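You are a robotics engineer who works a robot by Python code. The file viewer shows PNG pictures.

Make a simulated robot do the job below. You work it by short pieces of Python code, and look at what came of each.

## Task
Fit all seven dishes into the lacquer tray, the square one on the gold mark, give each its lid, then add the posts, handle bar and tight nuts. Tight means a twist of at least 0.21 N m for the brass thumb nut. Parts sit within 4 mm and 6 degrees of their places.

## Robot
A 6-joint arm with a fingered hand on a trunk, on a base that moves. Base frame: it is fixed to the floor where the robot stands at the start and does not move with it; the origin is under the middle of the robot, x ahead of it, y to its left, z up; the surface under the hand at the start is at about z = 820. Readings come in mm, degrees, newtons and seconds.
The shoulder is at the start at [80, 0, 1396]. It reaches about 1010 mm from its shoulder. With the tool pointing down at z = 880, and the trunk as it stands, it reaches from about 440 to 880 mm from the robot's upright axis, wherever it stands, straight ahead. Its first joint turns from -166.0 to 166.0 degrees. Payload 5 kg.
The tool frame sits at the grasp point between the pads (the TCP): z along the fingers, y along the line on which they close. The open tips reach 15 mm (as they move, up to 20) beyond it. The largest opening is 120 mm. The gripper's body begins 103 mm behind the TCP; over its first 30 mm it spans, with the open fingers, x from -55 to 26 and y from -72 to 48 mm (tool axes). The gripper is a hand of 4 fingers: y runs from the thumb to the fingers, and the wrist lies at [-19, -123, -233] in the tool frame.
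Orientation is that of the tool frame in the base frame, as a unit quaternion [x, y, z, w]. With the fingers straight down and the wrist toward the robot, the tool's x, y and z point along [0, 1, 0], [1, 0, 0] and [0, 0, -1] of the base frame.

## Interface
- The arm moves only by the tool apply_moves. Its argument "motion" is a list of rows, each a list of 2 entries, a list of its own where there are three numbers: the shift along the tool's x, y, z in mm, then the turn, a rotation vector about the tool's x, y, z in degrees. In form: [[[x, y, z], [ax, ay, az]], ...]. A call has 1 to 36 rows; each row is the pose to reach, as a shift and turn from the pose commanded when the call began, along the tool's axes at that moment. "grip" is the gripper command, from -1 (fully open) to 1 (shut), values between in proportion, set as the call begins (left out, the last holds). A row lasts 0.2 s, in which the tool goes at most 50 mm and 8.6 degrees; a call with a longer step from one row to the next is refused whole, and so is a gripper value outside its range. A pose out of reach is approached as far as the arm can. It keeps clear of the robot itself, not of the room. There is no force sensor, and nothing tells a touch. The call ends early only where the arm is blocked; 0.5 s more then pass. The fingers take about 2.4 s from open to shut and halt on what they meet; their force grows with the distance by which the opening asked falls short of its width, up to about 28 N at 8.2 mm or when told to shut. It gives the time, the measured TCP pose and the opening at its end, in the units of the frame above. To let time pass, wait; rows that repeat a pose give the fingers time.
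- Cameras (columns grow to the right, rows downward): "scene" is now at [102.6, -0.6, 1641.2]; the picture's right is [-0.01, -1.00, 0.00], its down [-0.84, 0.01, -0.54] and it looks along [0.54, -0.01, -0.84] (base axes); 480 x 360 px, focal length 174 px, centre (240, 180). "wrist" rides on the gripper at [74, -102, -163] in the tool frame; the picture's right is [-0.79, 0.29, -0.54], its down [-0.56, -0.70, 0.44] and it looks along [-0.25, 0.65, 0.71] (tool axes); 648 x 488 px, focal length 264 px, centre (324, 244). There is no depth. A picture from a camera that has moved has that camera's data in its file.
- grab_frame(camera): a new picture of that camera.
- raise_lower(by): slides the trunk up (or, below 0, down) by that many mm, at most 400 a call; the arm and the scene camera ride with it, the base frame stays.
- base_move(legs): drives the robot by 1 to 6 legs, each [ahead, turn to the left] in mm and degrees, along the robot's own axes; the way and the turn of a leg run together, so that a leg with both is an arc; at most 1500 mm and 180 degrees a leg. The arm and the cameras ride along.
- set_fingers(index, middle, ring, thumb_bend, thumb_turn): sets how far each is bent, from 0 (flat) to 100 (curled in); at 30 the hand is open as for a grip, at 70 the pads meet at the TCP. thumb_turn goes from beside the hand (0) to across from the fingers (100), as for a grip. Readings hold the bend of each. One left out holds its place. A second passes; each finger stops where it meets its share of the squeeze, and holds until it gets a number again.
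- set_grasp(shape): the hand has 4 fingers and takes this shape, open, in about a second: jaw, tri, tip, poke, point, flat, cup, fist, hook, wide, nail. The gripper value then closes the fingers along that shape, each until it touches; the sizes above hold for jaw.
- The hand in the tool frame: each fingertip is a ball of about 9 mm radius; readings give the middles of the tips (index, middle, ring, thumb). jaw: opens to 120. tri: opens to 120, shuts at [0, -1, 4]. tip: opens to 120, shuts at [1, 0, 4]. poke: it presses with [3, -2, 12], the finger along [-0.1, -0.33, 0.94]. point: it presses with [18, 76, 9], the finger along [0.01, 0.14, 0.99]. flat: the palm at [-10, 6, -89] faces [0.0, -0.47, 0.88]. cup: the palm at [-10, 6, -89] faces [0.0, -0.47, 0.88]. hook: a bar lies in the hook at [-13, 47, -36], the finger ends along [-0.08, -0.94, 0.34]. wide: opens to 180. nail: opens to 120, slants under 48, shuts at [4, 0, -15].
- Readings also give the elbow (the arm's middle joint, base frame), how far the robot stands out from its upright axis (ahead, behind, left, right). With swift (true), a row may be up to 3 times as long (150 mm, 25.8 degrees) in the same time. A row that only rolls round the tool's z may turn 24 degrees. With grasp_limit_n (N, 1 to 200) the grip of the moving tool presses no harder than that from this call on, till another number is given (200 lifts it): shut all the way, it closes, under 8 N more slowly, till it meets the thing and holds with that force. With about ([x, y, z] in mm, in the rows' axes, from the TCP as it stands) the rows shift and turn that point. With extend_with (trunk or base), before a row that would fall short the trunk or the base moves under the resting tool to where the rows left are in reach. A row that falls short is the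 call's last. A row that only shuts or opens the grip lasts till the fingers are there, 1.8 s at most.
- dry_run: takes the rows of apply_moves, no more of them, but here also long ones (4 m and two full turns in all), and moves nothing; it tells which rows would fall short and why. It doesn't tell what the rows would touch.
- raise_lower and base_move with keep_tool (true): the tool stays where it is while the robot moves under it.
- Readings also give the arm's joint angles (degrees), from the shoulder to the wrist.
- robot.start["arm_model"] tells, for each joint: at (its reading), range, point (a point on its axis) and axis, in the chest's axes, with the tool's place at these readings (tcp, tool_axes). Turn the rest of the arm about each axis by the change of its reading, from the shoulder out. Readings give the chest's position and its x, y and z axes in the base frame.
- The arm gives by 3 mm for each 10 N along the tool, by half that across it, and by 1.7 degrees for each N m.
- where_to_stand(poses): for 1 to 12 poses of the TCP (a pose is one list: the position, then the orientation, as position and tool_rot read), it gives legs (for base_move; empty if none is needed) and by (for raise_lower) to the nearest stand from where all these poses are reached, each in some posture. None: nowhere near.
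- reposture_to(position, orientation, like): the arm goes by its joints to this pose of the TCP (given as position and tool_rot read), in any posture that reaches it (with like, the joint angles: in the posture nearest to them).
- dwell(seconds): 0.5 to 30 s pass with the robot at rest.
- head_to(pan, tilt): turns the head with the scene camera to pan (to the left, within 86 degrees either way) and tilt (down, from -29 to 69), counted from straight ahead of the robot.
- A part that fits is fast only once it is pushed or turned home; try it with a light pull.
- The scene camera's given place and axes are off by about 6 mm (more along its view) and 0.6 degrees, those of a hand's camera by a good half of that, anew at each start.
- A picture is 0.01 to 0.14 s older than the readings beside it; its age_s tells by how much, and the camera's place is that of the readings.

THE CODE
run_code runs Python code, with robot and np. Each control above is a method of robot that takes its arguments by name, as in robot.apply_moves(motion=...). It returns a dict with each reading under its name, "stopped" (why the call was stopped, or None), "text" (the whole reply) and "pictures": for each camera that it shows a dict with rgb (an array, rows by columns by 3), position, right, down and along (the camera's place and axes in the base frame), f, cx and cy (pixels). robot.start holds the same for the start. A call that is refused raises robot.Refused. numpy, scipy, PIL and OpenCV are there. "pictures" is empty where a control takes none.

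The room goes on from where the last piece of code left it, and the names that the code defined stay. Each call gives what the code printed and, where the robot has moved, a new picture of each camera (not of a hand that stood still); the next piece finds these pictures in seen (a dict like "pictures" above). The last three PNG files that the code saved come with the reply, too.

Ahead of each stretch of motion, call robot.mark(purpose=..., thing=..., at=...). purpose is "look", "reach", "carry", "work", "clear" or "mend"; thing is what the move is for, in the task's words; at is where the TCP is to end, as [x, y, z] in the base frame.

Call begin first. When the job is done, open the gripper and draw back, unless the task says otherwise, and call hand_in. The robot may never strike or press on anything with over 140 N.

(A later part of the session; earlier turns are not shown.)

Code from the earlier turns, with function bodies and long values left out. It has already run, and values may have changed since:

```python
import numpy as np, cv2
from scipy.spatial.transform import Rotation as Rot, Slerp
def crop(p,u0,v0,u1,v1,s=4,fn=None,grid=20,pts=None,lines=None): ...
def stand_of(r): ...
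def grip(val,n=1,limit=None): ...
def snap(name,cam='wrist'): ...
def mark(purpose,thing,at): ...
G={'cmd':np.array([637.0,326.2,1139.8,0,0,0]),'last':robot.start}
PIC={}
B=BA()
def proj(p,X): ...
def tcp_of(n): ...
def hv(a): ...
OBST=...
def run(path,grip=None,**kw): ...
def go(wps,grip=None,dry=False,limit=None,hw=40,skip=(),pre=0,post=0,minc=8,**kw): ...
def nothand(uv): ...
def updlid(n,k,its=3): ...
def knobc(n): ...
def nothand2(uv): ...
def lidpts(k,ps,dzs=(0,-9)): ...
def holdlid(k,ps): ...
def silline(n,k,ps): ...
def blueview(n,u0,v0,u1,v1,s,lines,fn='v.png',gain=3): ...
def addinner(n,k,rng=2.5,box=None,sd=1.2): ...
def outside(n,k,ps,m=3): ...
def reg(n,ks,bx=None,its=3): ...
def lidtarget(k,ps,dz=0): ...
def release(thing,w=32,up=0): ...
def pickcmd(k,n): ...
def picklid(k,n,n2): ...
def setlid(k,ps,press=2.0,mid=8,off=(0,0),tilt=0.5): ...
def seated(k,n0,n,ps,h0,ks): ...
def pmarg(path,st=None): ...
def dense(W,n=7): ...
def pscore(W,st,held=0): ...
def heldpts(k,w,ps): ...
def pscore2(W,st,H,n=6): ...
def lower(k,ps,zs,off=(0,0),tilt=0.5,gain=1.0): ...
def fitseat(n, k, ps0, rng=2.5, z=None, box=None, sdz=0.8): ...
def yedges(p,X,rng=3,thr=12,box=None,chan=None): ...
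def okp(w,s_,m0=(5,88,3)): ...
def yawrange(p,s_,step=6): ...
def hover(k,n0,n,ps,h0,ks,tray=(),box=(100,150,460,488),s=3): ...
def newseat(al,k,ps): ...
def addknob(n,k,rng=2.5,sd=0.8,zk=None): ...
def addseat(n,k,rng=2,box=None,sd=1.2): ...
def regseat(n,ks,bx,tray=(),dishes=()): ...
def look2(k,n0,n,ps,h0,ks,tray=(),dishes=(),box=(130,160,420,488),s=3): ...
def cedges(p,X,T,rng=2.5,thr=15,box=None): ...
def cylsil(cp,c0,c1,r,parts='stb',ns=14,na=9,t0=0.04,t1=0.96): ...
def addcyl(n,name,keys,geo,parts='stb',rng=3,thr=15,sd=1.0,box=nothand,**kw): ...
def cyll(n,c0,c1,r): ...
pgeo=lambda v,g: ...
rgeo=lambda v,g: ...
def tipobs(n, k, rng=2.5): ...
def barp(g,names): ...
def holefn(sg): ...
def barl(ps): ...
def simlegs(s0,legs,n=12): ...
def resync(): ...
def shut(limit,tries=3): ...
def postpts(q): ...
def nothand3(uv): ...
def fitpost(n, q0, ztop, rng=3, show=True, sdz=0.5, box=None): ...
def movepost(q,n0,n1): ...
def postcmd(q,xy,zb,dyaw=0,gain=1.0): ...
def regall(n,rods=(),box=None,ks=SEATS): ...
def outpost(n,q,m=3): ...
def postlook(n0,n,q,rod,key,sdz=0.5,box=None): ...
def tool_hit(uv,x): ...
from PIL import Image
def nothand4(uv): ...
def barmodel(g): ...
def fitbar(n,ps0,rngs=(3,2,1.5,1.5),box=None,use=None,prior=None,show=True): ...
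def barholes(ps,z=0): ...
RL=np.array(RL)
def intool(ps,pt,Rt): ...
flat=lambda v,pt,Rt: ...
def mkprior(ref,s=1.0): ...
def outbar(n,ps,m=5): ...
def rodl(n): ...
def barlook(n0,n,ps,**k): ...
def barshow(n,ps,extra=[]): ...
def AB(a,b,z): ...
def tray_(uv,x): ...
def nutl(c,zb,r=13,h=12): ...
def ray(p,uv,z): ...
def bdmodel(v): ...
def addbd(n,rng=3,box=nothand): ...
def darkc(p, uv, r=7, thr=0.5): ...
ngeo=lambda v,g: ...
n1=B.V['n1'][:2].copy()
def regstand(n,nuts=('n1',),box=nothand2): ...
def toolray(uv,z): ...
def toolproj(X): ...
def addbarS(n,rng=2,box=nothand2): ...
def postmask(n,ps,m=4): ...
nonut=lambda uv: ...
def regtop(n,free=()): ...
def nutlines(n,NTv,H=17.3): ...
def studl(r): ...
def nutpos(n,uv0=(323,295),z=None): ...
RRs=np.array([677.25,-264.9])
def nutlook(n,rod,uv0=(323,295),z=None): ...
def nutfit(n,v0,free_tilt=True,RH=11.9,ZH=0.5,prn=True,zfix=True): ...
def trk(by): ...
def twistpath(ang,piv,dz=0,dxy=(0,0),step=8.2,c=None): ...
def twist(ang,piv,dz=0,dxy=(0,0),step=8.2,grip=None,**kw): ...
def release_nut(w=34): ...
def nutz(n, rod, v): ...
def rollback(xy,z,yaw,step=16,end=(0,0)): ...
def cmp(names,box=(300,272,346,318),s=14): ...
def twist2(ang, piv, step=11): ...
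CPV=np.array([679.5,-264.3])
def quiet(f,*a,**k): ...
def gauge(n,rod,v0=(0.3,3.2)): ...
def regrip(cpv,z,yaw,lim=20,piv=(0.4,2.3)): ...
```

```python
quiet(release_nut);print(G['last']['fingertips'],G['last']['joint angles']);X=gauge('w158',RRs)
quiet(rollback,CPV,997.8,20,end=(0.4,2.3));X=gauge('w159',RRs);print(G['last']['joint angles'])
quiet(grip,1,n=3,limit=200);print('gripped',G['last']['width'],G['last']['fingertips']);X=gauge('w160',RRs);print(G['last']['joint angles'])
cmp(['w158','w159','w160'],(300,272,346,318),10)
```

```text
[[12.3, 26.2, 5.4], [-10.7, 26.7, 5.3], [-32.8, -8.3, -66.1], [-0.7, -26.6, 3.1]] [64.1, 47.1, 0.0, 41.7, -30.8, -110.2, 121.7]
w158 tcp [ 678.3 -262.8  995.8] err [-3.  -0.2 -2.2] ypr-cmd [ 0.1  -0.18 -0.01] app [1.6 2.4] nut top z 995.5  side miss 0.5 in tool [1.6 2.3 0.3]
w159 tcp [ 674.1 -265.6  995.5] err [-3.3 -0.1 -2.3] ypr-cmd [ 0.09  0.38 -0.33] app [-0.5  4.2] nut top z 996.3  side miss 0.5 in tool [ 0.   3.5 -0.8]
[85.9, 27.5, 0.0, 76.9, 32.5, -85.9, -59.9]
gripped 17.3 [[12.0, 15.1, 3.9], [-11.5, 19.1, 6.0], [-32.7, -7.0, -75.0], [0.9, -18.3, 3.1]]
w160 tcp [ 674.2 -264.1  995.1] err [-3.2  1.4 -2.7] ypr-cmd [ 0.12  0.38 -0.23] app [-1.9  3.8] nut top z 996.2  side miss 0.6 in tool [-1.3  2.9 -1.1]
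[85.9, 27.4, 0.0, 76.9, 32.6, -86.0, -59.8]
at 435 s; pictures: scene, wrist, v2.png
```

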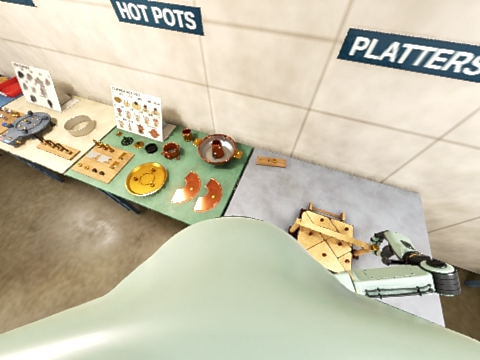

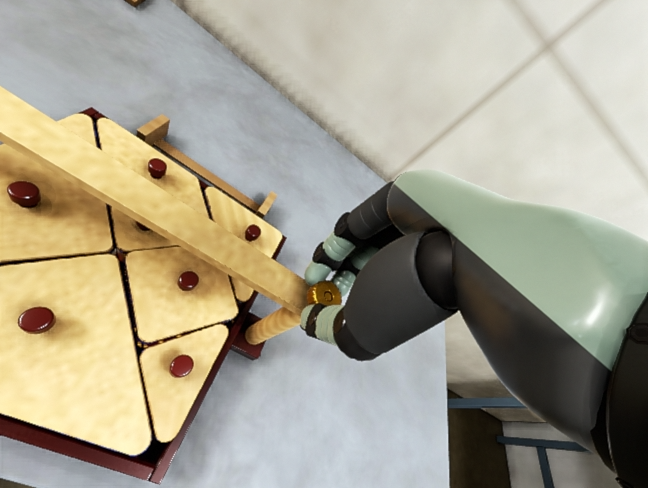

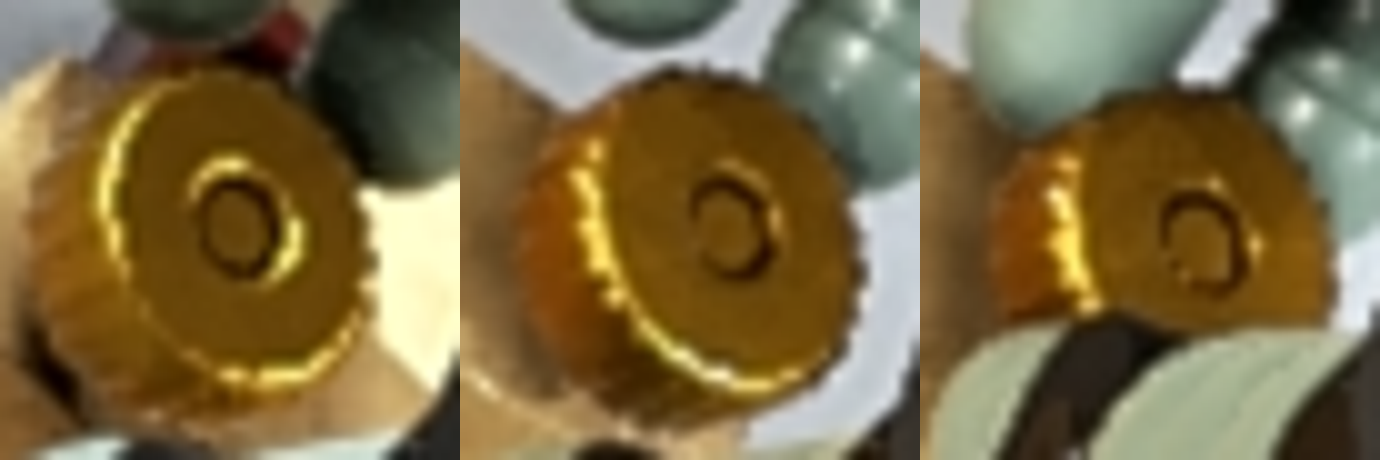

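```python
quiet(twist2,-46,(0.4,2.4),8);print(G['last']['width'],G['last']['fingertips'],G['last']['joint angles']);X=gauge('w161',RRs)
cmp(['w160','w161'],(285,255,365,335),8)
```

```text
16.6 [[12.5, 13.8, 3.8], [-10.0, 20.7, 4.9], [-33.3, -4.8, -78.3], [-7.5, -16.7, 1.9]] [78.4, 17.5, 0.0, 92.5, 6.8, -73.2, -10.0]
w161 tcp [ 676.  -261.1  995.3] err [-1.3  2.5 -2.5] ypr-cmd [1.05 0.6  0.34] app [-2.9  3.4] nut top z 995.7  side miss 0.4 in tool [-2.6  3.  -0.3]
at 437 s; pictures: scene, wrist, v2.png
```

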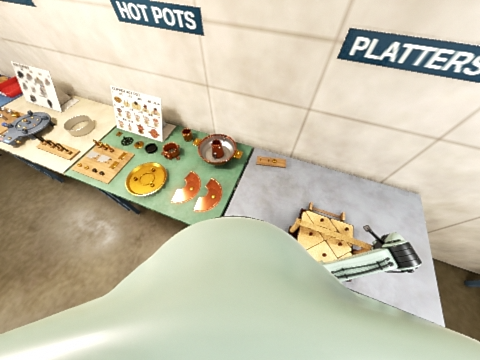

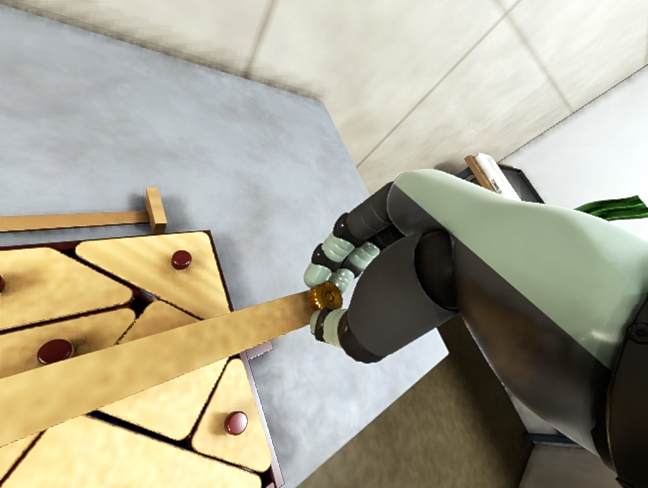

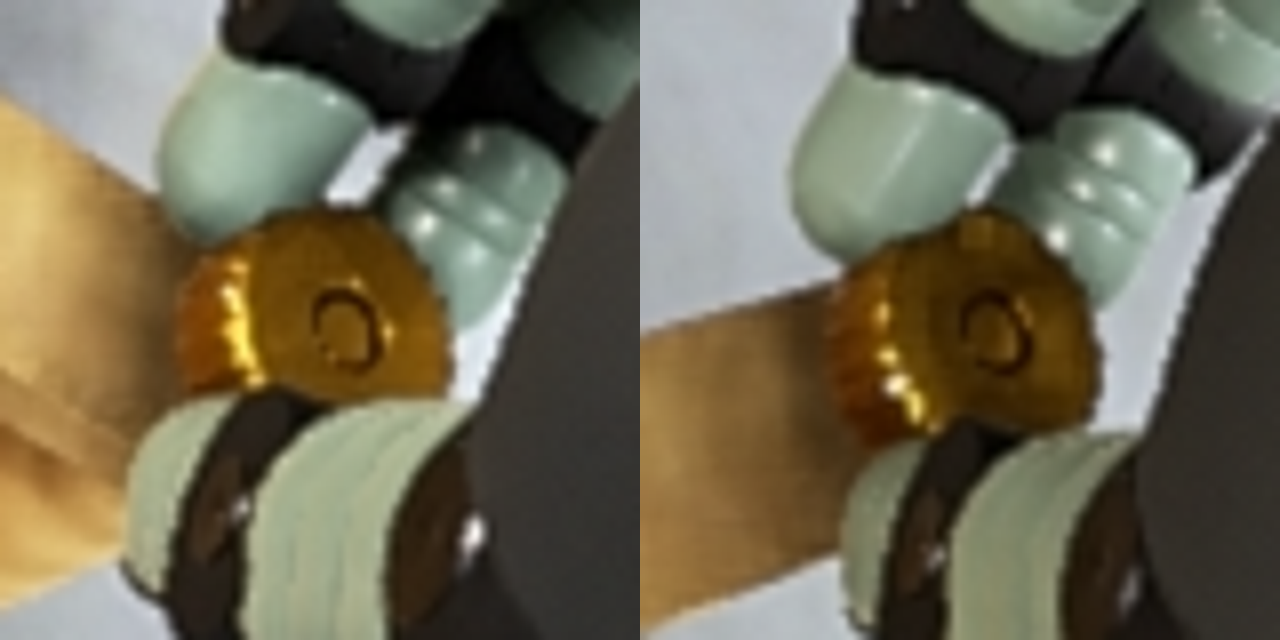

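```python
mark('clear','thumb nut',[*RRs,1030])
quiet(release_nut);print(G['last']['width'],G['last']['fingertips'],G['last']['joint angles']);X=gauge('w162',RRs)
cmp(['w161','w162'],(285,255,365,335),8)
```

```text
34.8 [[11.8, 26.5, 5.2], [-10.7, 26.2, 4.3], [-33.2, -7.9, -65.7], [-0.3, -27.0, 3.8]] [78.4, 17.5, 0.0, 92.6, 6.0, -73.4, -9.3]
w162 tcp [ 674.4 -264.   995.5] err [-2.9 -0.4 -2.3] ypr-cmd [0.25 0.25 0.09] app [-0.1  3.6] nut top z 996.3  side miss -0.1 in tool [ 0.4  2.9 -0.8]
at 439 s; pictures: scene, wrist, v2.png
```

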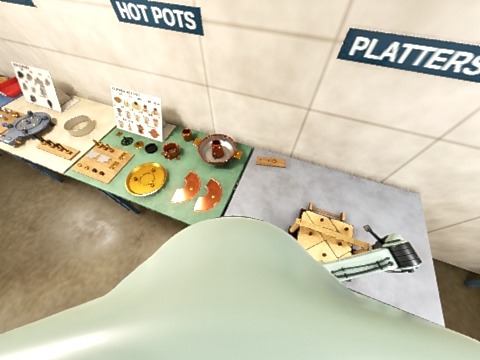

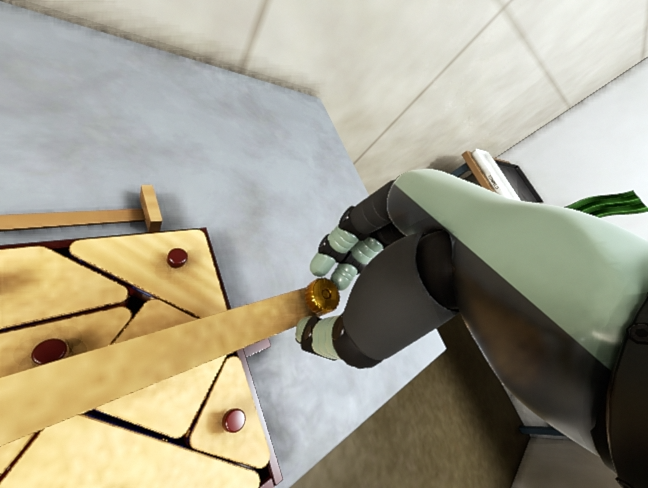

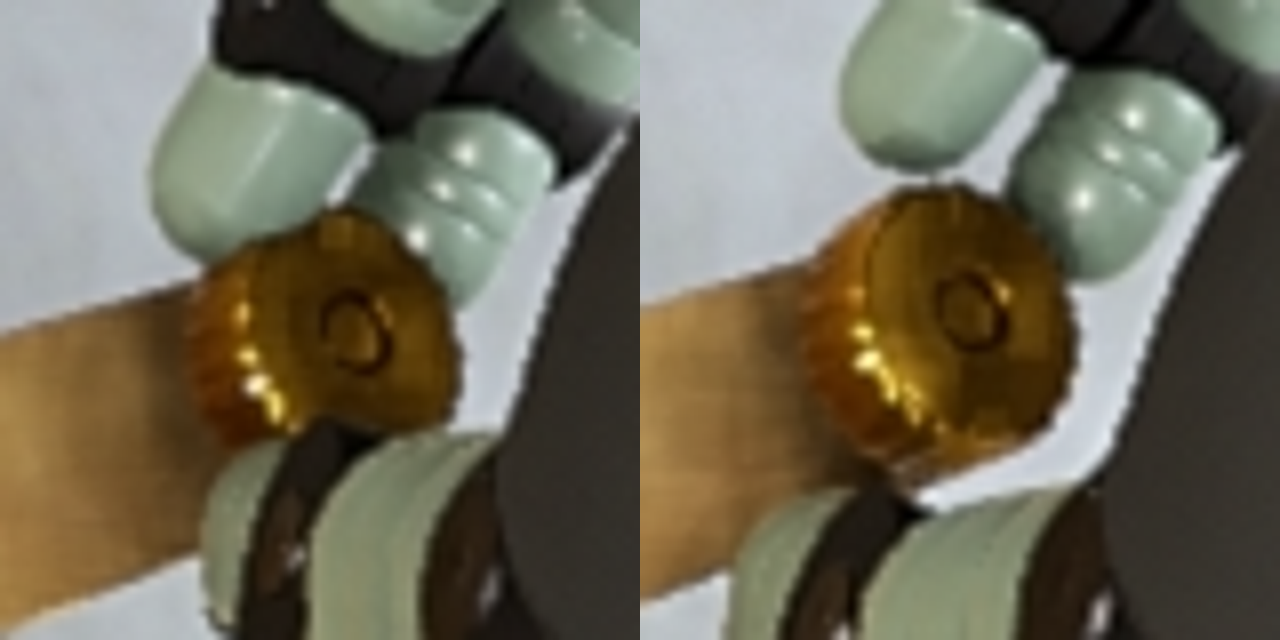

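```python
am=robot.start['arm_model'];print({k:(v if k!='joints' else len(v)) for k,v in am.items()})
J=am['joints'] if 'joints' in am else None
for j in J: print(j)
Ta=np.array(am['tool_axes']);tc=np.array(am['tcp'])
for j in J[4:]:
    a=np.array(j['axis']);pnt=np.array(j['point']);print('axis in tool',(Ta@a).round(3),(Ta.T@a).round(3),'dist to tcp',np.linalg.norm(np.cross(a,tc-pnt)).round(1),'moment arms',(Ta@np.cross(a,tc-pnt)).round(1))
```

```text
{'at': [-35.29, 41.97, 0.0, 102.39, -21.89, -111.27, 21.18], 'range': [[-164.0, 164.0], [-66.0, 124.0], [0.0, 0.0], [2.0, 147.0], [-164.0, 164.0], [-115.0, 115.0], [-172.0, 172.0]], 'point': [[79.9, -0.2, 105.1], [79.9, -0.2, 0.1], [146.5, 47.0, -90.7], [325.6, 173.8, -276.7], [403.0, 228.5, -210.9], [512.9, 306.3, -23.0], [555.1, 306.3, -78.9]], 'axis': [[0.0001, 0.0001, -1.0], [0.5777, -0.8163, 0.0], [0.0, 0.0, 0.0], [0.5777, -0.8163, 0.0], [0.4756, 0.3365, 0.8127], [0.2887, -0.9325, 0.2172], [0.6018, 0.0003, -0.7986]], 'slides': [False, False, False, False, False, False, False], 'tcp': [635.9, 325.8, -256.0], 'tool_axes': [[-0.0001, 1.0, 0.0003], [1.0, 0.0001, 0.0], [0.0, 0.0003, -1.0]]}
Traceback (most recent call last):
  File "code257", line 3, in <module>
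    for j in J: print(j)
             ^
TypeError: 'NoneType' object is not iterable
at 439 s; pictures: none, as the robot has not moved
```

```python
Ta=np.array(am['tool_axes']);tc=np.array(am['tcp'])
a=np.array(am['axis'][6]);pnt=np.array(am['point'][6]);print('last axis in tool',(Ta@a).round(3),'tcp velocity per rad in tool',(Ta@np.cross(a,tc-pnt)).round(1))
# change held -> free, for all releases: shift and turn of the tool in tool axes
for a_,b_ in[('w137','w138'),('w142','w143'),('w146','w147'),('w157','w158'),('w140','w139'),('w160','w159'),('w161','w162')]:
    p0,R0=tcp_of(a_);p1,R1=tcp_of(b_)
    print(a_,b_,'shift',(R1.T@(p0-p1)).round(1),'turn',Rot.from_matrix(R1.T@R0).as_rotvec(degrees=True).round(2),'dq',(np.array(PIC[a_]['read']['joint angles'])-PIC[b_]['read']['joint angles']).round(1))
```

```text
last axis in tool [0.    0.602 0.799] tcp velocity per rad in tool [ 42.1  15.5 -11.7]
w137 w138 shift [-0.1  3.  -1. ] turn [-0.27  0.1   0.13] dq [ 0.  -0.1  0.   0.1 -0.4 -0.2 -0.1]
w142 w143 shift [ 0.6  0.1 -0.4] turn [-0.01  0.08  0.13] dq [ 0.   0.1  0.  -0.1 -0.1  0.   0.2]
w146 w147 shift [ 1.6 -2.7  0.3] turn [-0.09  0.58 -0.11] dq [-0.1 -0.1  0.   0.2 -0.1  0.3  0.4]
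w157 w158 shift [2.4 0.3 1. ] turn [-0.13  0.05  0.08] dq [ 0.   0.1  0.  -0.4 -0.1  0.3  0.2]
w140 w139 shift [ 0.5  0.6 -2.2] turn [-0.06  0.16  0.14] dq [ 0.  -0.4  0.   1.3  0.1 -0.7  0.7]
w160 w159 shift [1.4 0.6 0.4] turn [ 0.01  0.11 -0.03] dq [ 0.  -0.1  0.   0.   0.1 -0.1  0.1]
w161 w162 shift [3.3 0.2 0.2] turn [-0.35  0.26 -0.79] dq [ 0.   0.   0.  -0.1  0.8  0.2 -0.7]
at 439 s; pictures: none, as the robot has not moved
```

```python
OBST['nutR']=(RRs[0],RRs[1],978,996,13)
c=G['cmd'];w1=np.r_[c[:2],1036,c[3],0,0];YN=25
tgt=np.r_[n1-1.5*hv(YN),844.2];w2=np.r_[tgt[:2]+[2.5,-0.8],1040,YN,0,0]
mark('reach','thumb nut',tgt)
path=go([w1,w2],dry=True,blend=22,skip=('nutR','rodR','barR','postR'));print(path[:5].round(0))
go([w1,w2],blend=22,skip=('nutR','rodR','barR','postR'))
trk(-170)
snap('w163');regstand('w163',nuts=('n1',));print(tgt-tcp_of('w163')[0])
crop(B.cam('w163'),230,240,380,360,8,'v.png',grid=10,lines=nutl(n1,B.V['ng'][1]))
```

```text
rows 19 ik err 0.0 qmin [ 20.  17.   0.  45.  -0. -81.  -8.] qmax [ 78.  49.   0. 101.   5. -57.   0.] maxstep 8.7
clear {} every row is in reach
[[ 677. -264. 1009.  -26.    0.    0.]
 [ 679. -258. 1032.  -26.    0.    0.]
 [ 690. -220. 1036.  -23.    0.    0.]
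 [ 703. -179. 1037.  -19.    0.    0.]
 [ 716. -137. 1037.  -16.    0.    0.]]
rows 19 ik err 0.0 qmin [ 20.  17.   0.  45.  -0. -81.  -8.] qmax [ 78.  49.   0. 101.   5. -57.   0.] maxstep 8.7
clear {} every row is in reach
t 443.5 pos [ 873.4  389.1 1036.6] err [-3.7 -0.2 -3.4] roterr [-0.1   0.06 -0.09] w 35.1 q [19.9, 48.4, 0.0, 45.8, 1.1, -57.3, -2.1] chest [93.9, 0.9, 1524.3] stopped None
t 446.1 pos [872.2 388.8 866.5] err [-4.9 -0.5  0.7] roterr [-0.1   0.06 -0.09] w 35.1 q [19.9, 48.2, 0.0, 46.8, 1.1, -58.0, -2.0] chest [92.8, 0.8, 1350.1] stopped None
{'w163:bd': (29, 0.56), 'w163:n1': (5, 0.56)}
noise [ 0.23 -0.76  0.13 -0.    0.1   0.27] tcp [872.7 389.7 867.5] err [-4.4  0.3 -2.5]
[  1.91598457   0.45165593 -23.34291992]
at 446 s; pictures: scene, wrist, v.png
```

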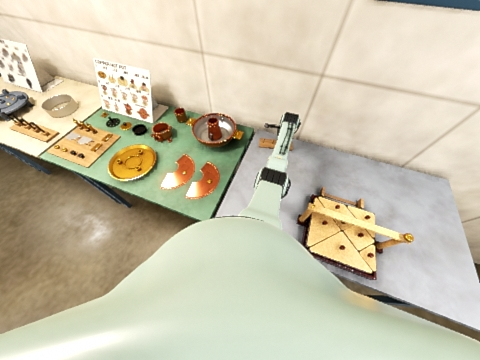

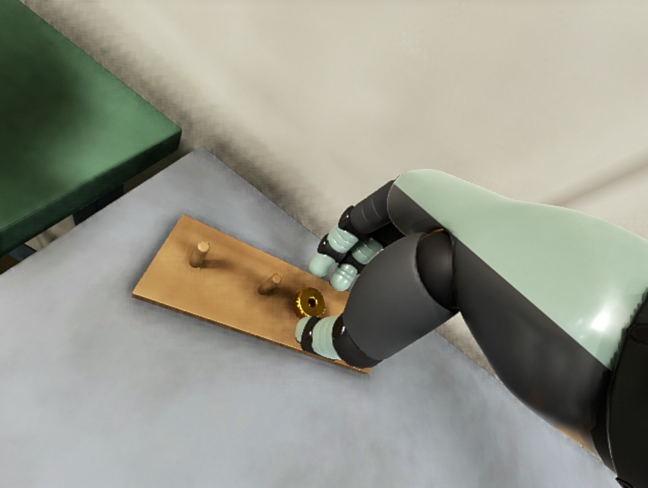

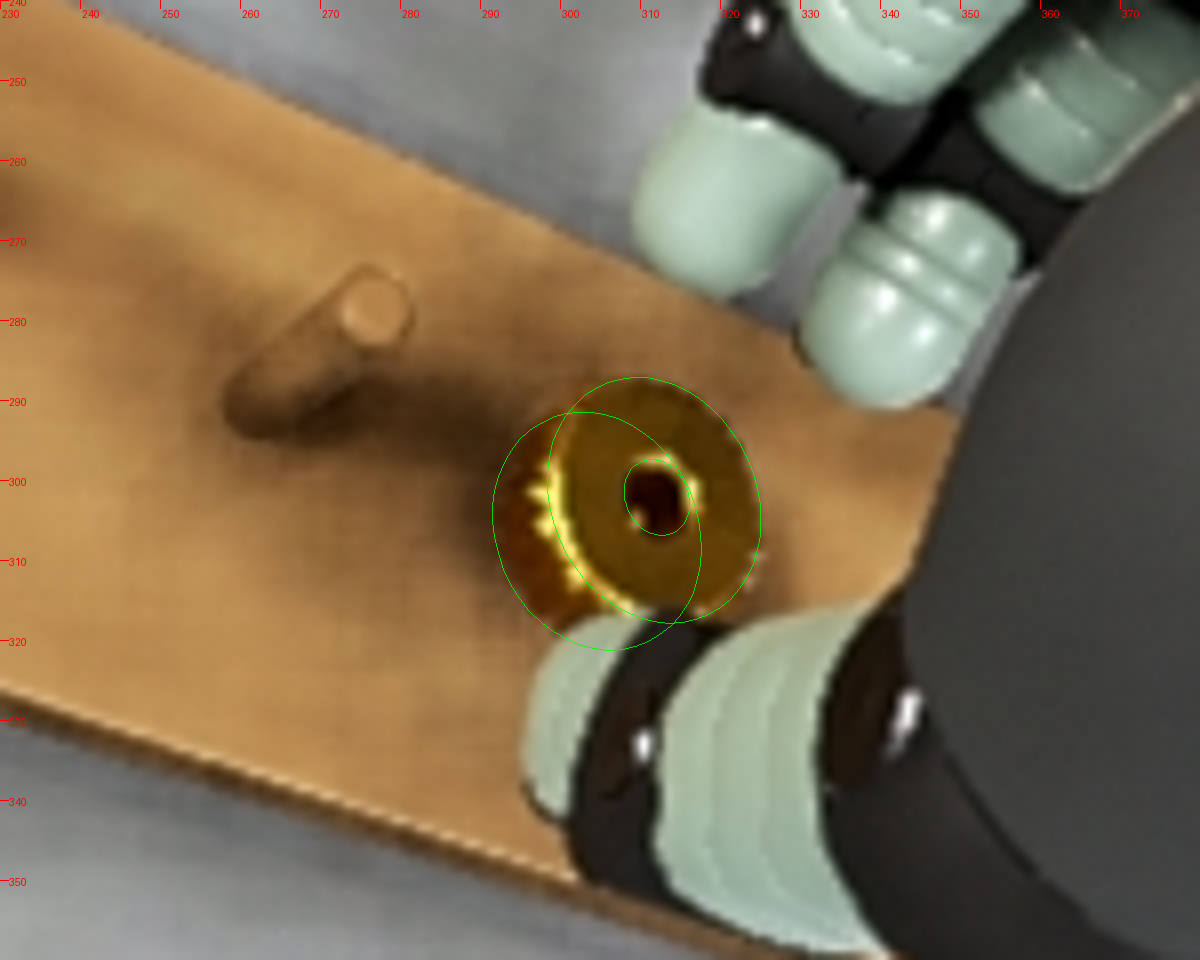

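```python
w=G['cmd'].copy();w[:3]+=tgt-tcp_of('w163')[0]+[-0.5,0,0.8]
go([w],v=14)
snap('w164');regstand('w164',nuts=());print(tgt-tcp_of('w164')[0])
crop(B.cam('w164'),230,240,380,360,8,'v.png',grid=10,lines=nutl(n1,B.V['ng'][1]))
```

```text
rows 5 ik err 0.0 qmin [ 20.  50.   0.  39.   1. -57.  -3.] qmax [ 20.  50.   0.  44.   2. -53.  -2.] maxstep 1.9
clear {} every row is in reach
t 447.4 pos [874.4 389.1 846.5] err [-4.1 -0.7 -1. ] roterr [-0.1   0.06 -0.09] w 35.2 q [20.0, 49.1, 0.0, 41.5, 1.2, -53.6, -2.2] chest [92.6, 0.7, 1350.1] stopped None
{'w164:bd': (26, 0.27)}
noise [-0.47 -0.21  0.13 -0.03 -0.06  0.12] tcp [874.8 390.1 846. ] err [-3.7  0.4 -1.4]
[-0.25973056 -0.01867259 -1.82850617]
at 447 s; pictures: scene, wrist, v.png
```

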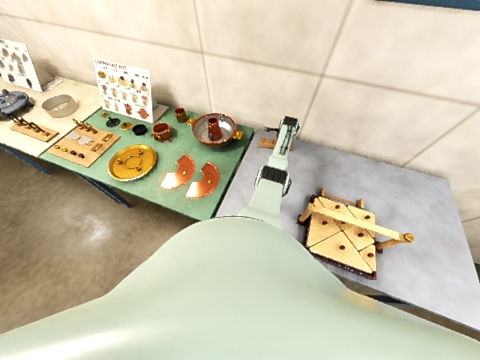

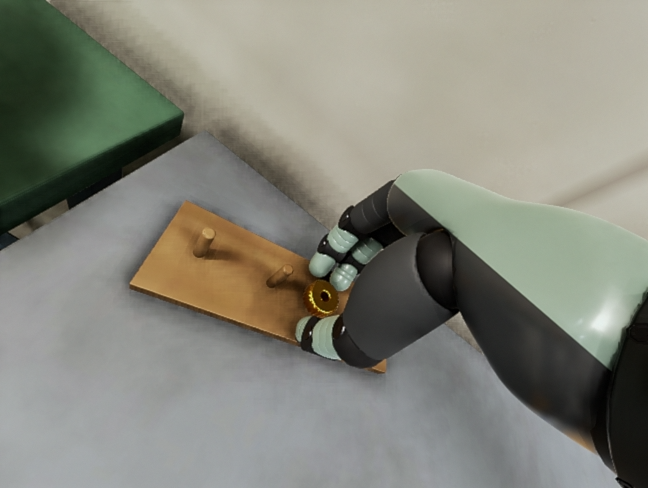

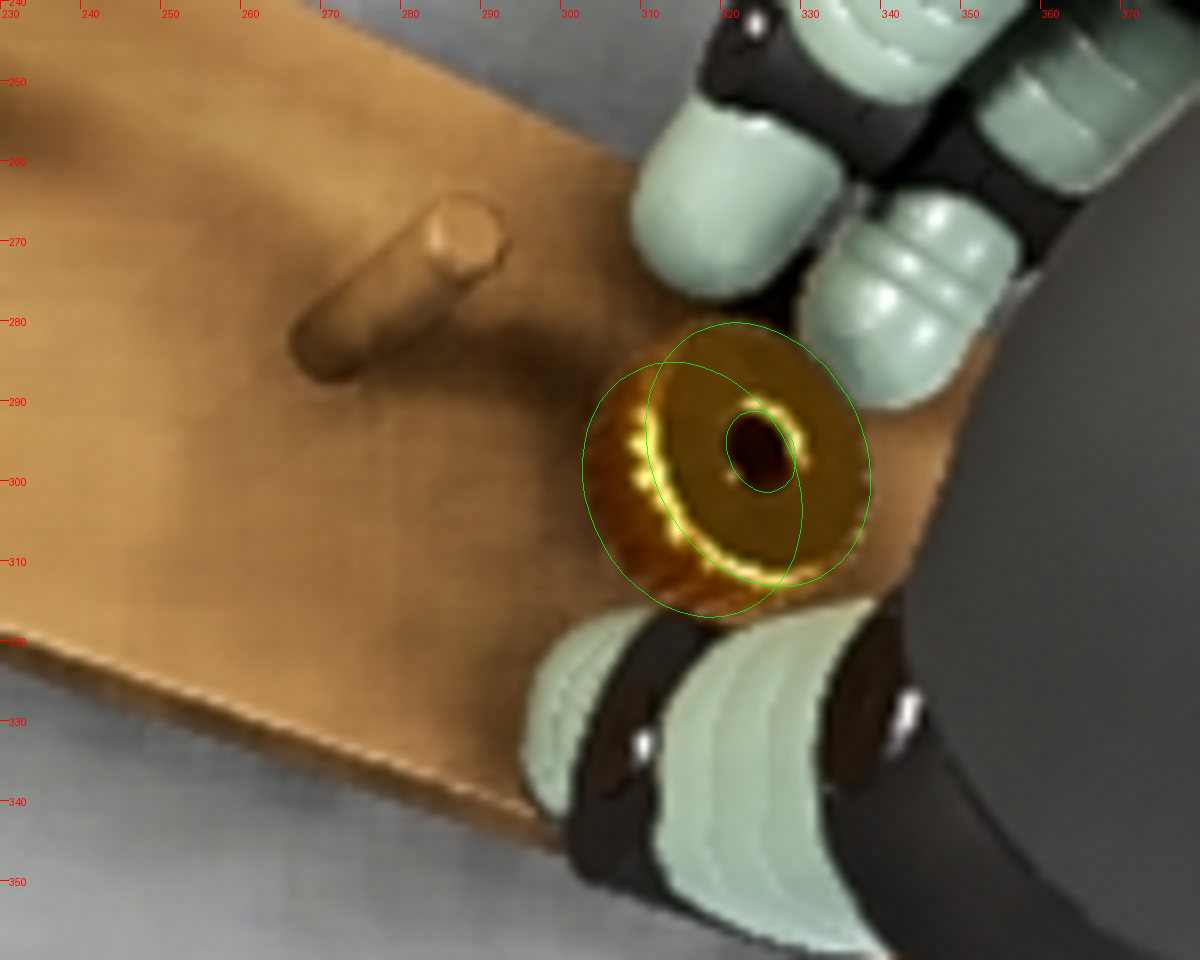

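```python
w=G['cmd'].copy();w[2]-=0.8
run(np.array([w,w,w]),1,grasp_limit_n=12);print(G['last']['fingertips'])
snap('w165');regstand('w165',nuts=());v=nutfit('w165',[1,1.5,0.3,0,0]);pt,Rt=tcp_of('w165');print(Rt.T@(np.r_[n1,845.3]-pt));cmp(['w127','w165'])
st=stand_of(G['last']);print(st)
for back in[0,60,100,140,180,220]:
  for cz in(1500,1530,1555):
    s_=(st[0]-back*hv(st[2])[0],st[1]-back*hv(st[2])[1],st[2],cz);print(back,cz,yawrange([*RL,1022],s_,3),yawrange([*RL,997],s_,3))
```

```text
t 449.5 pos [874.4 389.1 846.3] err [-4.1 -0.7 -0.4] roterr [-0.04  0.16 -0.09] w 18.7 q [20.0, 49.1, 0.0, 41.3, 1.3, -53.5, -2.2] chest [92.4, 0.6, 1350.1] stopped None
[[12.1, 15.4, 5.0], [-11.6, 16.3, 3.3], [-33.7, -7.5, -75.8], [0.1, -20.6, 2.5]]
{'w165:bd': (30, 0.42)}
noise [-0.66 -0.02  0.02 -0.09 -0.09  0.21] tcp [874.3 390.  845.5] err [-4.2  0.2 -1.2]
w165 [ 0.01  1.6   0.3  -1.45 -1.54] sd [0.14 0.23 0.2  1.28 1.08] {'ridge': (8, -0.21, 1.63), 'far': (16, 0.25, 1.4), 'bot': (3, -1.14, 1.38)}
[0.00322779 1.75996397 0.18556951]
(92.4, 0.6, np.float64(43.14011143271373), 1350.1)
0 1500 (126, -66, 60) (138, -72, 66)
0 1530 (141, -72, 69) (153, -78, 75)
0 1555 (153, -78, 75) (165, -84, 81)
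60 1500 (135, -63, 72) (147, -69, 78)
60 1530 (150, -69, 81) (162, -75, 87)
60 1555 (162, -75, 87) (174, -81, 93)
100 1500 (141, -63, 78) (156, -69, 87)
100 1530 (159, -72, 87) (171, -78, 93)
100 1555 (171, -78, 93) (186, -84, 102)
140 1500 (150, -63, 87) (162, -69, 93)
140 1530 (168, -72, 96) (180, -78, 102)
140 1555 (180, -78, 102) (195, -84, 111)
180 1500 (165, -67, 98) (177, -73, 104)
180 1530 (183, -76, 107) (198, -82, 116)
180 1555 (198, -82, 116) (222, -91, 131)
220 1500 (180, -71, 109) (201, -80, 121)
220 1530 (204, -80, 124) (231, -89, 142)
220 1555 (231, -89, 142) (240, -107, 133)
at 450 s; pictures: scene, wrist, v2.png
```

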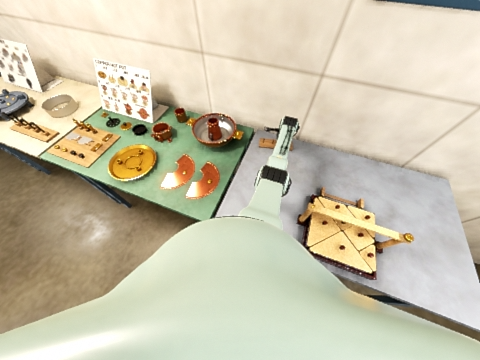

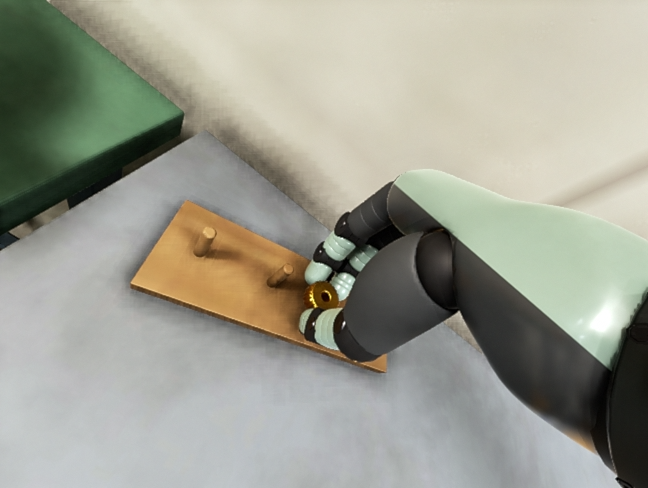

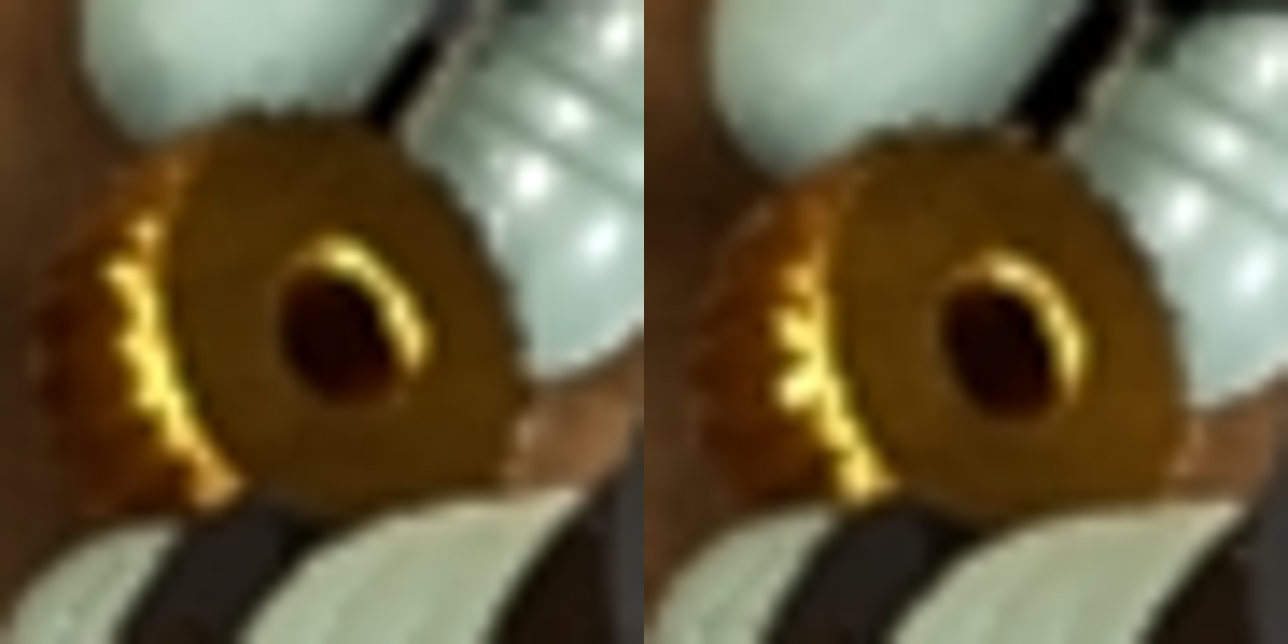

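```python
def foot(c,h,z=0,back=300,half=300,front=330):
    P=np.array([[front,half],[-back,half],[-back,-half],[front,-half],[front,half]],float);P=np.concatenate([np.linspace(P[i],P[i+1],15) for i in range(4)])
    return np.c_[c+np.outer(P[:,0],hv(h))+np.outer(P[:,1],hv(h+90)),np.full(len(P),z)]
c0=np.array(st[:2]);c1=c0-220*hv(st[2]);tp=np.array([[*(c1-330*hv(st[2])+s*hv(st[2]+90)),100] for s in(-300,0,300)])
cand=[]
for n in PIC:
    p=PIC[n];dep=(tp-p['position'])@p['along'];uv=proj(p,tp);W_,H_=p['rgb'].shape[1],p['rgb'].shape[0]
    ok=[(d>50 and 0<u[0]<W_ and 0<u[1]<H_ and (not n.startswith('w') or nothand(u))) for d,u in zip(dep,uv)]
    if sum(ok): cand.append((n,ok))
print(cand);print(robot.start['text'][:1200])
```

```text
[('s0', [True, np.False_, np.False_]), ('s1', [True, np.False_, np.False_]), ('s4', [True, np.False_, np.False_]), ('s9', [True, np.False_, np.False_]), ('w17', [False, False, True]), ('w18', [False, False, True]), ('s29', [True, True, np.False_]), ('w30', [True, True, True]), ('w31', [True, True, True]), ('s48', [True, True, np.False_]), ('w76', [True, np.False_, np.False_]), ('w77', [True, np.False_, np.False_]), ('w78', [True, np.False_, np.False_]), ('w136', [True, np.False_, np.False_]), ('w137', [True, False, False]), ('w138', [True, False, False]), ('w141', [True, np.False_, np.False_]), ('w142', [True, False, False]), ('w143', [True, False, False]), ('w145', [True, np.False_, np.False_]), ('w146', [True, False, False]), ('w147', [True, False, False]), ('w148', [True, np.False_, np.False_]), ('w149', [True, False, False]), ('w150', [True, np.False_, np.False_]), ('w151', [True, False, False]), ('w153', [True, np.False_, np.False_]), ('w154', [True, False, False]), ('w156', [True, np.False_, np.False_]), ('w157', [True, False, False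]), ('w158', [True, False, False])]
time_s: 0.0
position: [637.0, 326.2, 1139.8]
tool_rot: [0.707, 0.707, 0.0, 0.0]
width: 119.8
shape: jaw
bend: [30.0, 30.0, 30.0, 30.0, 97.0]
fingertips: [[8.1, 67.3, 3.6], [-14.5, 69.4, 5.1], [-35.7, 69.1, 0.3], [0.5, -69.2, 2.3]]
joint angles: [-35.3, 42.0, 0.0, 102.4, -21.9, -111.3, 21.2]
elbow: [327.1, 174.8, 1119.9]
trunk travel left (down, up): [-675.0, 165.0]
robot x, y, heading: [0.9, 1.2, -0.1]
stands out: [728.0, 296.0, 417.0, 338.0]
chest position: [0.9, 0.4, 1395.6]
chest axes: [[1.0, 0.0, -0.0001], [0.0, 1.0, -0.0001], [0.0001, 0.0001, 1.0]]
head pan, tilt: [-0.6, 57.6]
at 450 s; pictures: none, as the robot has not moved
```

```python
ims=[]
for n in['w30','s29','w17','w142']:
    p=PIC[n];L=[]
    for F in(foot(c0,st[2]),foot(c1,st[2])):
        F=F[(F-p['position'])@p['along']>50]
        if len(F)>1: L.append(F)
    H_,W_=p['rgb'].shape[:2];crop(p,0,0,W_,H_,680/W_,'v.png',grid=100,lines=L);ims.append(Image.open('v.png').copy());print(n,p['position'].round(),p['along'].round(2),p['read'].get('robot x, y, heading'))
W=Image.new('RGB',(1360,1030))
for i,im in enumerate(ims): W.paste(im,(680*(i%2),515*(i//2)))
W.save('v.png')
```

```text
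w30 [ 976. -225. 1059.] [-0.33  0.37 -0.87] [273.3, -105.3, -43.9]
s29 [ 345. -181. 1660.] [ 0.38 -0.38 -0.84] [273.3, -105.3, -43.9]
w17 [ 687.  323. 1042.] [-0.31 -0.62 -0.72] [0.9, 1.2, -0.1]
w142 [ 805. -272. 1161.] [-0.69 -0.14 -0.71] [94.0, 3.1, 43.0]
at 450 s; pictures: v.png
```

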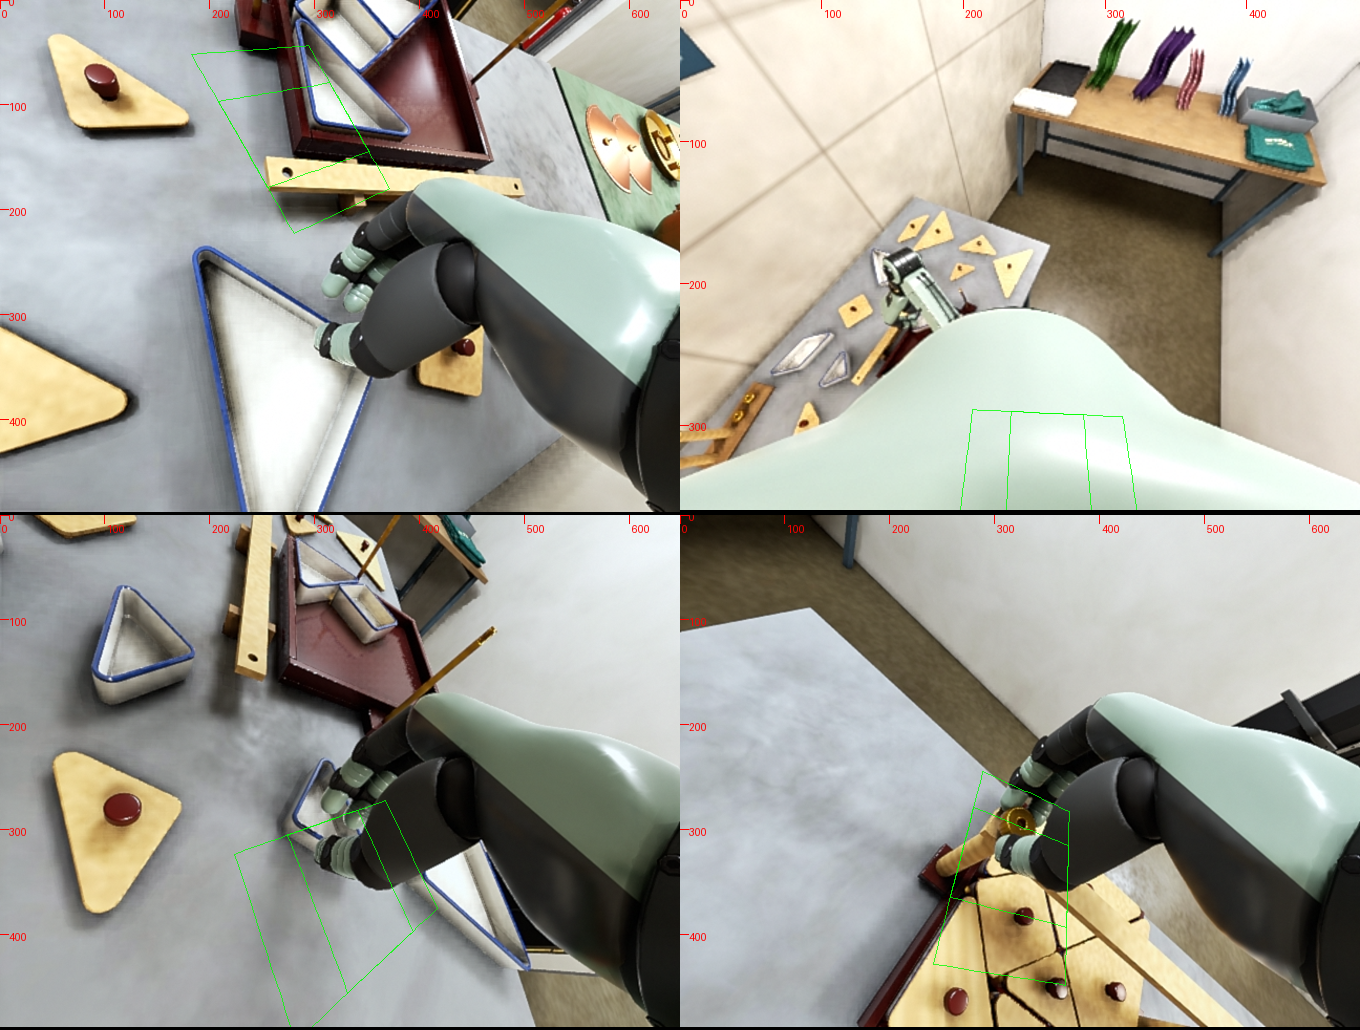

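```python
p=PIC['w142'];crop(p,100,0,420,300,4,'v.png',grid=20)
for uv in[(180,65),(240,130),(300,197),(330,228)]:
    X=ray(p,uv,0);print(X.round(),'a',(X[:2]@hv(21.6)).round(),'b',(X[:2]@hv(111.6)).round())
p=PIC['s29']
for uv in[(382,150),(382,220),(381,290)]:
    X=ray(p,uv,0);print(X.round(),'a',(X[:2]@hv(21.6)).round(),'b',(X[:2]@hv(111.6)).round())
for c in(c0,c1): F=foot(c,st[2]);print('foot min a',(F[:,:2]@hv(21.6)).min().round())
print(G['last']['stands out'],[ (n,PIC[n]['read']['stands out']) for n in('w142','w17','w30')])
```

```text
[  -74. -1912.     0.] a -772.0 b -1750.0
[ -218. -1392.     0.] a -715.0 b -1214.0
[-357. -839.    0.] a -641.0 b -649.0
[-441. -574.    0.] a -621.0 b -371.0
[  149. -2521.     0.] a -789.0 b -2398.0
[ -223. -1590.     0.] a -793.0 b -1396.0
[-454. -992.    0.] a -788.0 b -755.0
foot min a -303.0
foot min a -508.0
[896.0, 296.0, 338.0, 338.0] [('w142', [434.0, 296.0, 338.0, 706.0]), ('w17', [706.0, 296.0, 418.0, 338.0]), ('w30', [613.0, 296.0, 551.0, 338.0])]
at 450 s; pictures: v.png
```

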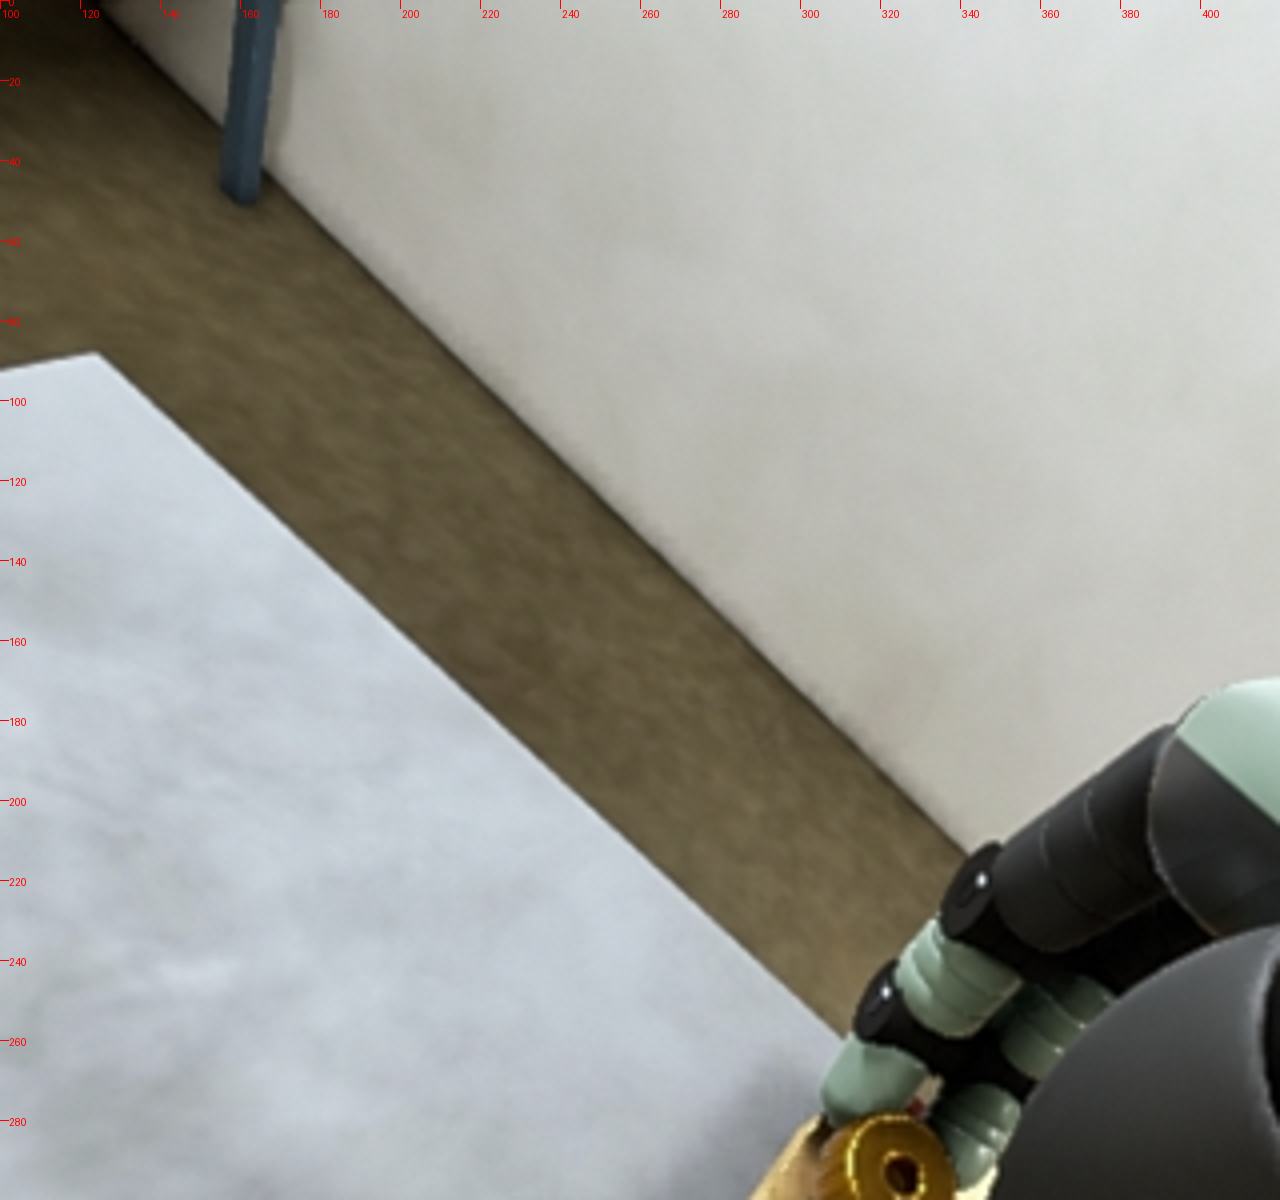

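```python
NTb=np.array([0.0,1.7,0.2])
mark('carry','thumb nut',[*RL,1002])
print(G['last']['trunk travel left (down, up)'])
trk(206);print(G['last']['trunk travel left (down, up)'],G['last']['fingertips'])
snap('w166');cmp(['w165','w166'])
r0=G['last']
r=robot.base_move(legs=[[-205,0]]);G['last']=r;print(r['text']);resync()
snap('w167');cmp(['w165','w166','w167'],s=10)
```

```text
[-631.0, 209.0]
t 452.5 pos [ 875.6  388.4 1048.1] err [-2.9 -1.4 -5.9] roterr [-0.1   0.06 -0.09] w 18.8 q [19.9, 49.0, 0.0, 41.1, 1.2, -53.2, -2.1] chest [93.9, 1.6, 1557.4] stopped None
[-837.0, 3.0] [[10.8, 15.7, 4.7], [-11.6, 16.3, 3.3], [-32.5, -5.6, -77.9], [0.1, -20.6, 2.5]]
time_s: 454.9
position: [717.2, 247.7, 1048.7]
tool_rot: [0.536, 0.844, -0.001, 0.0]
width: 18.8
shape: tri
bend: [65.0, 65.0, 100.0, 63.0, 100.0]
fingertips: [[10.8, 15.7, 4.7], [-11.6, 16.3, 3.3], [-32.5, -5.6, -77.9], [0.1, -20.6, 2.5]]
joint angles: [20.0, 48.9, 0.0, 41.5, 1.2, -53.4, -2.1]
elbow: [302.2, 42.6, 1316.6]
trunk travel left (down, up): [-836.0, 4.0]
robot x, y, heading: [-62.4, -150.1, 43.2]
stands out: [896.0, 296.0, 338.0, 338.0]
chest position: [-59.7, -144.3, 1557.1]
chest axes: [[0.7264, 0.6873, -0.0007], [-0.6873, 0.7264, 0.0001], [0.0006, 0.0005, 1.0]]
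head pan, tilt: [-0.6, 57.6]
cmd [ 717.2   247.7  1048.7    25.16   -0.1    -0.06]
at 455 s; pictures: scene, wrist, v2.png
```

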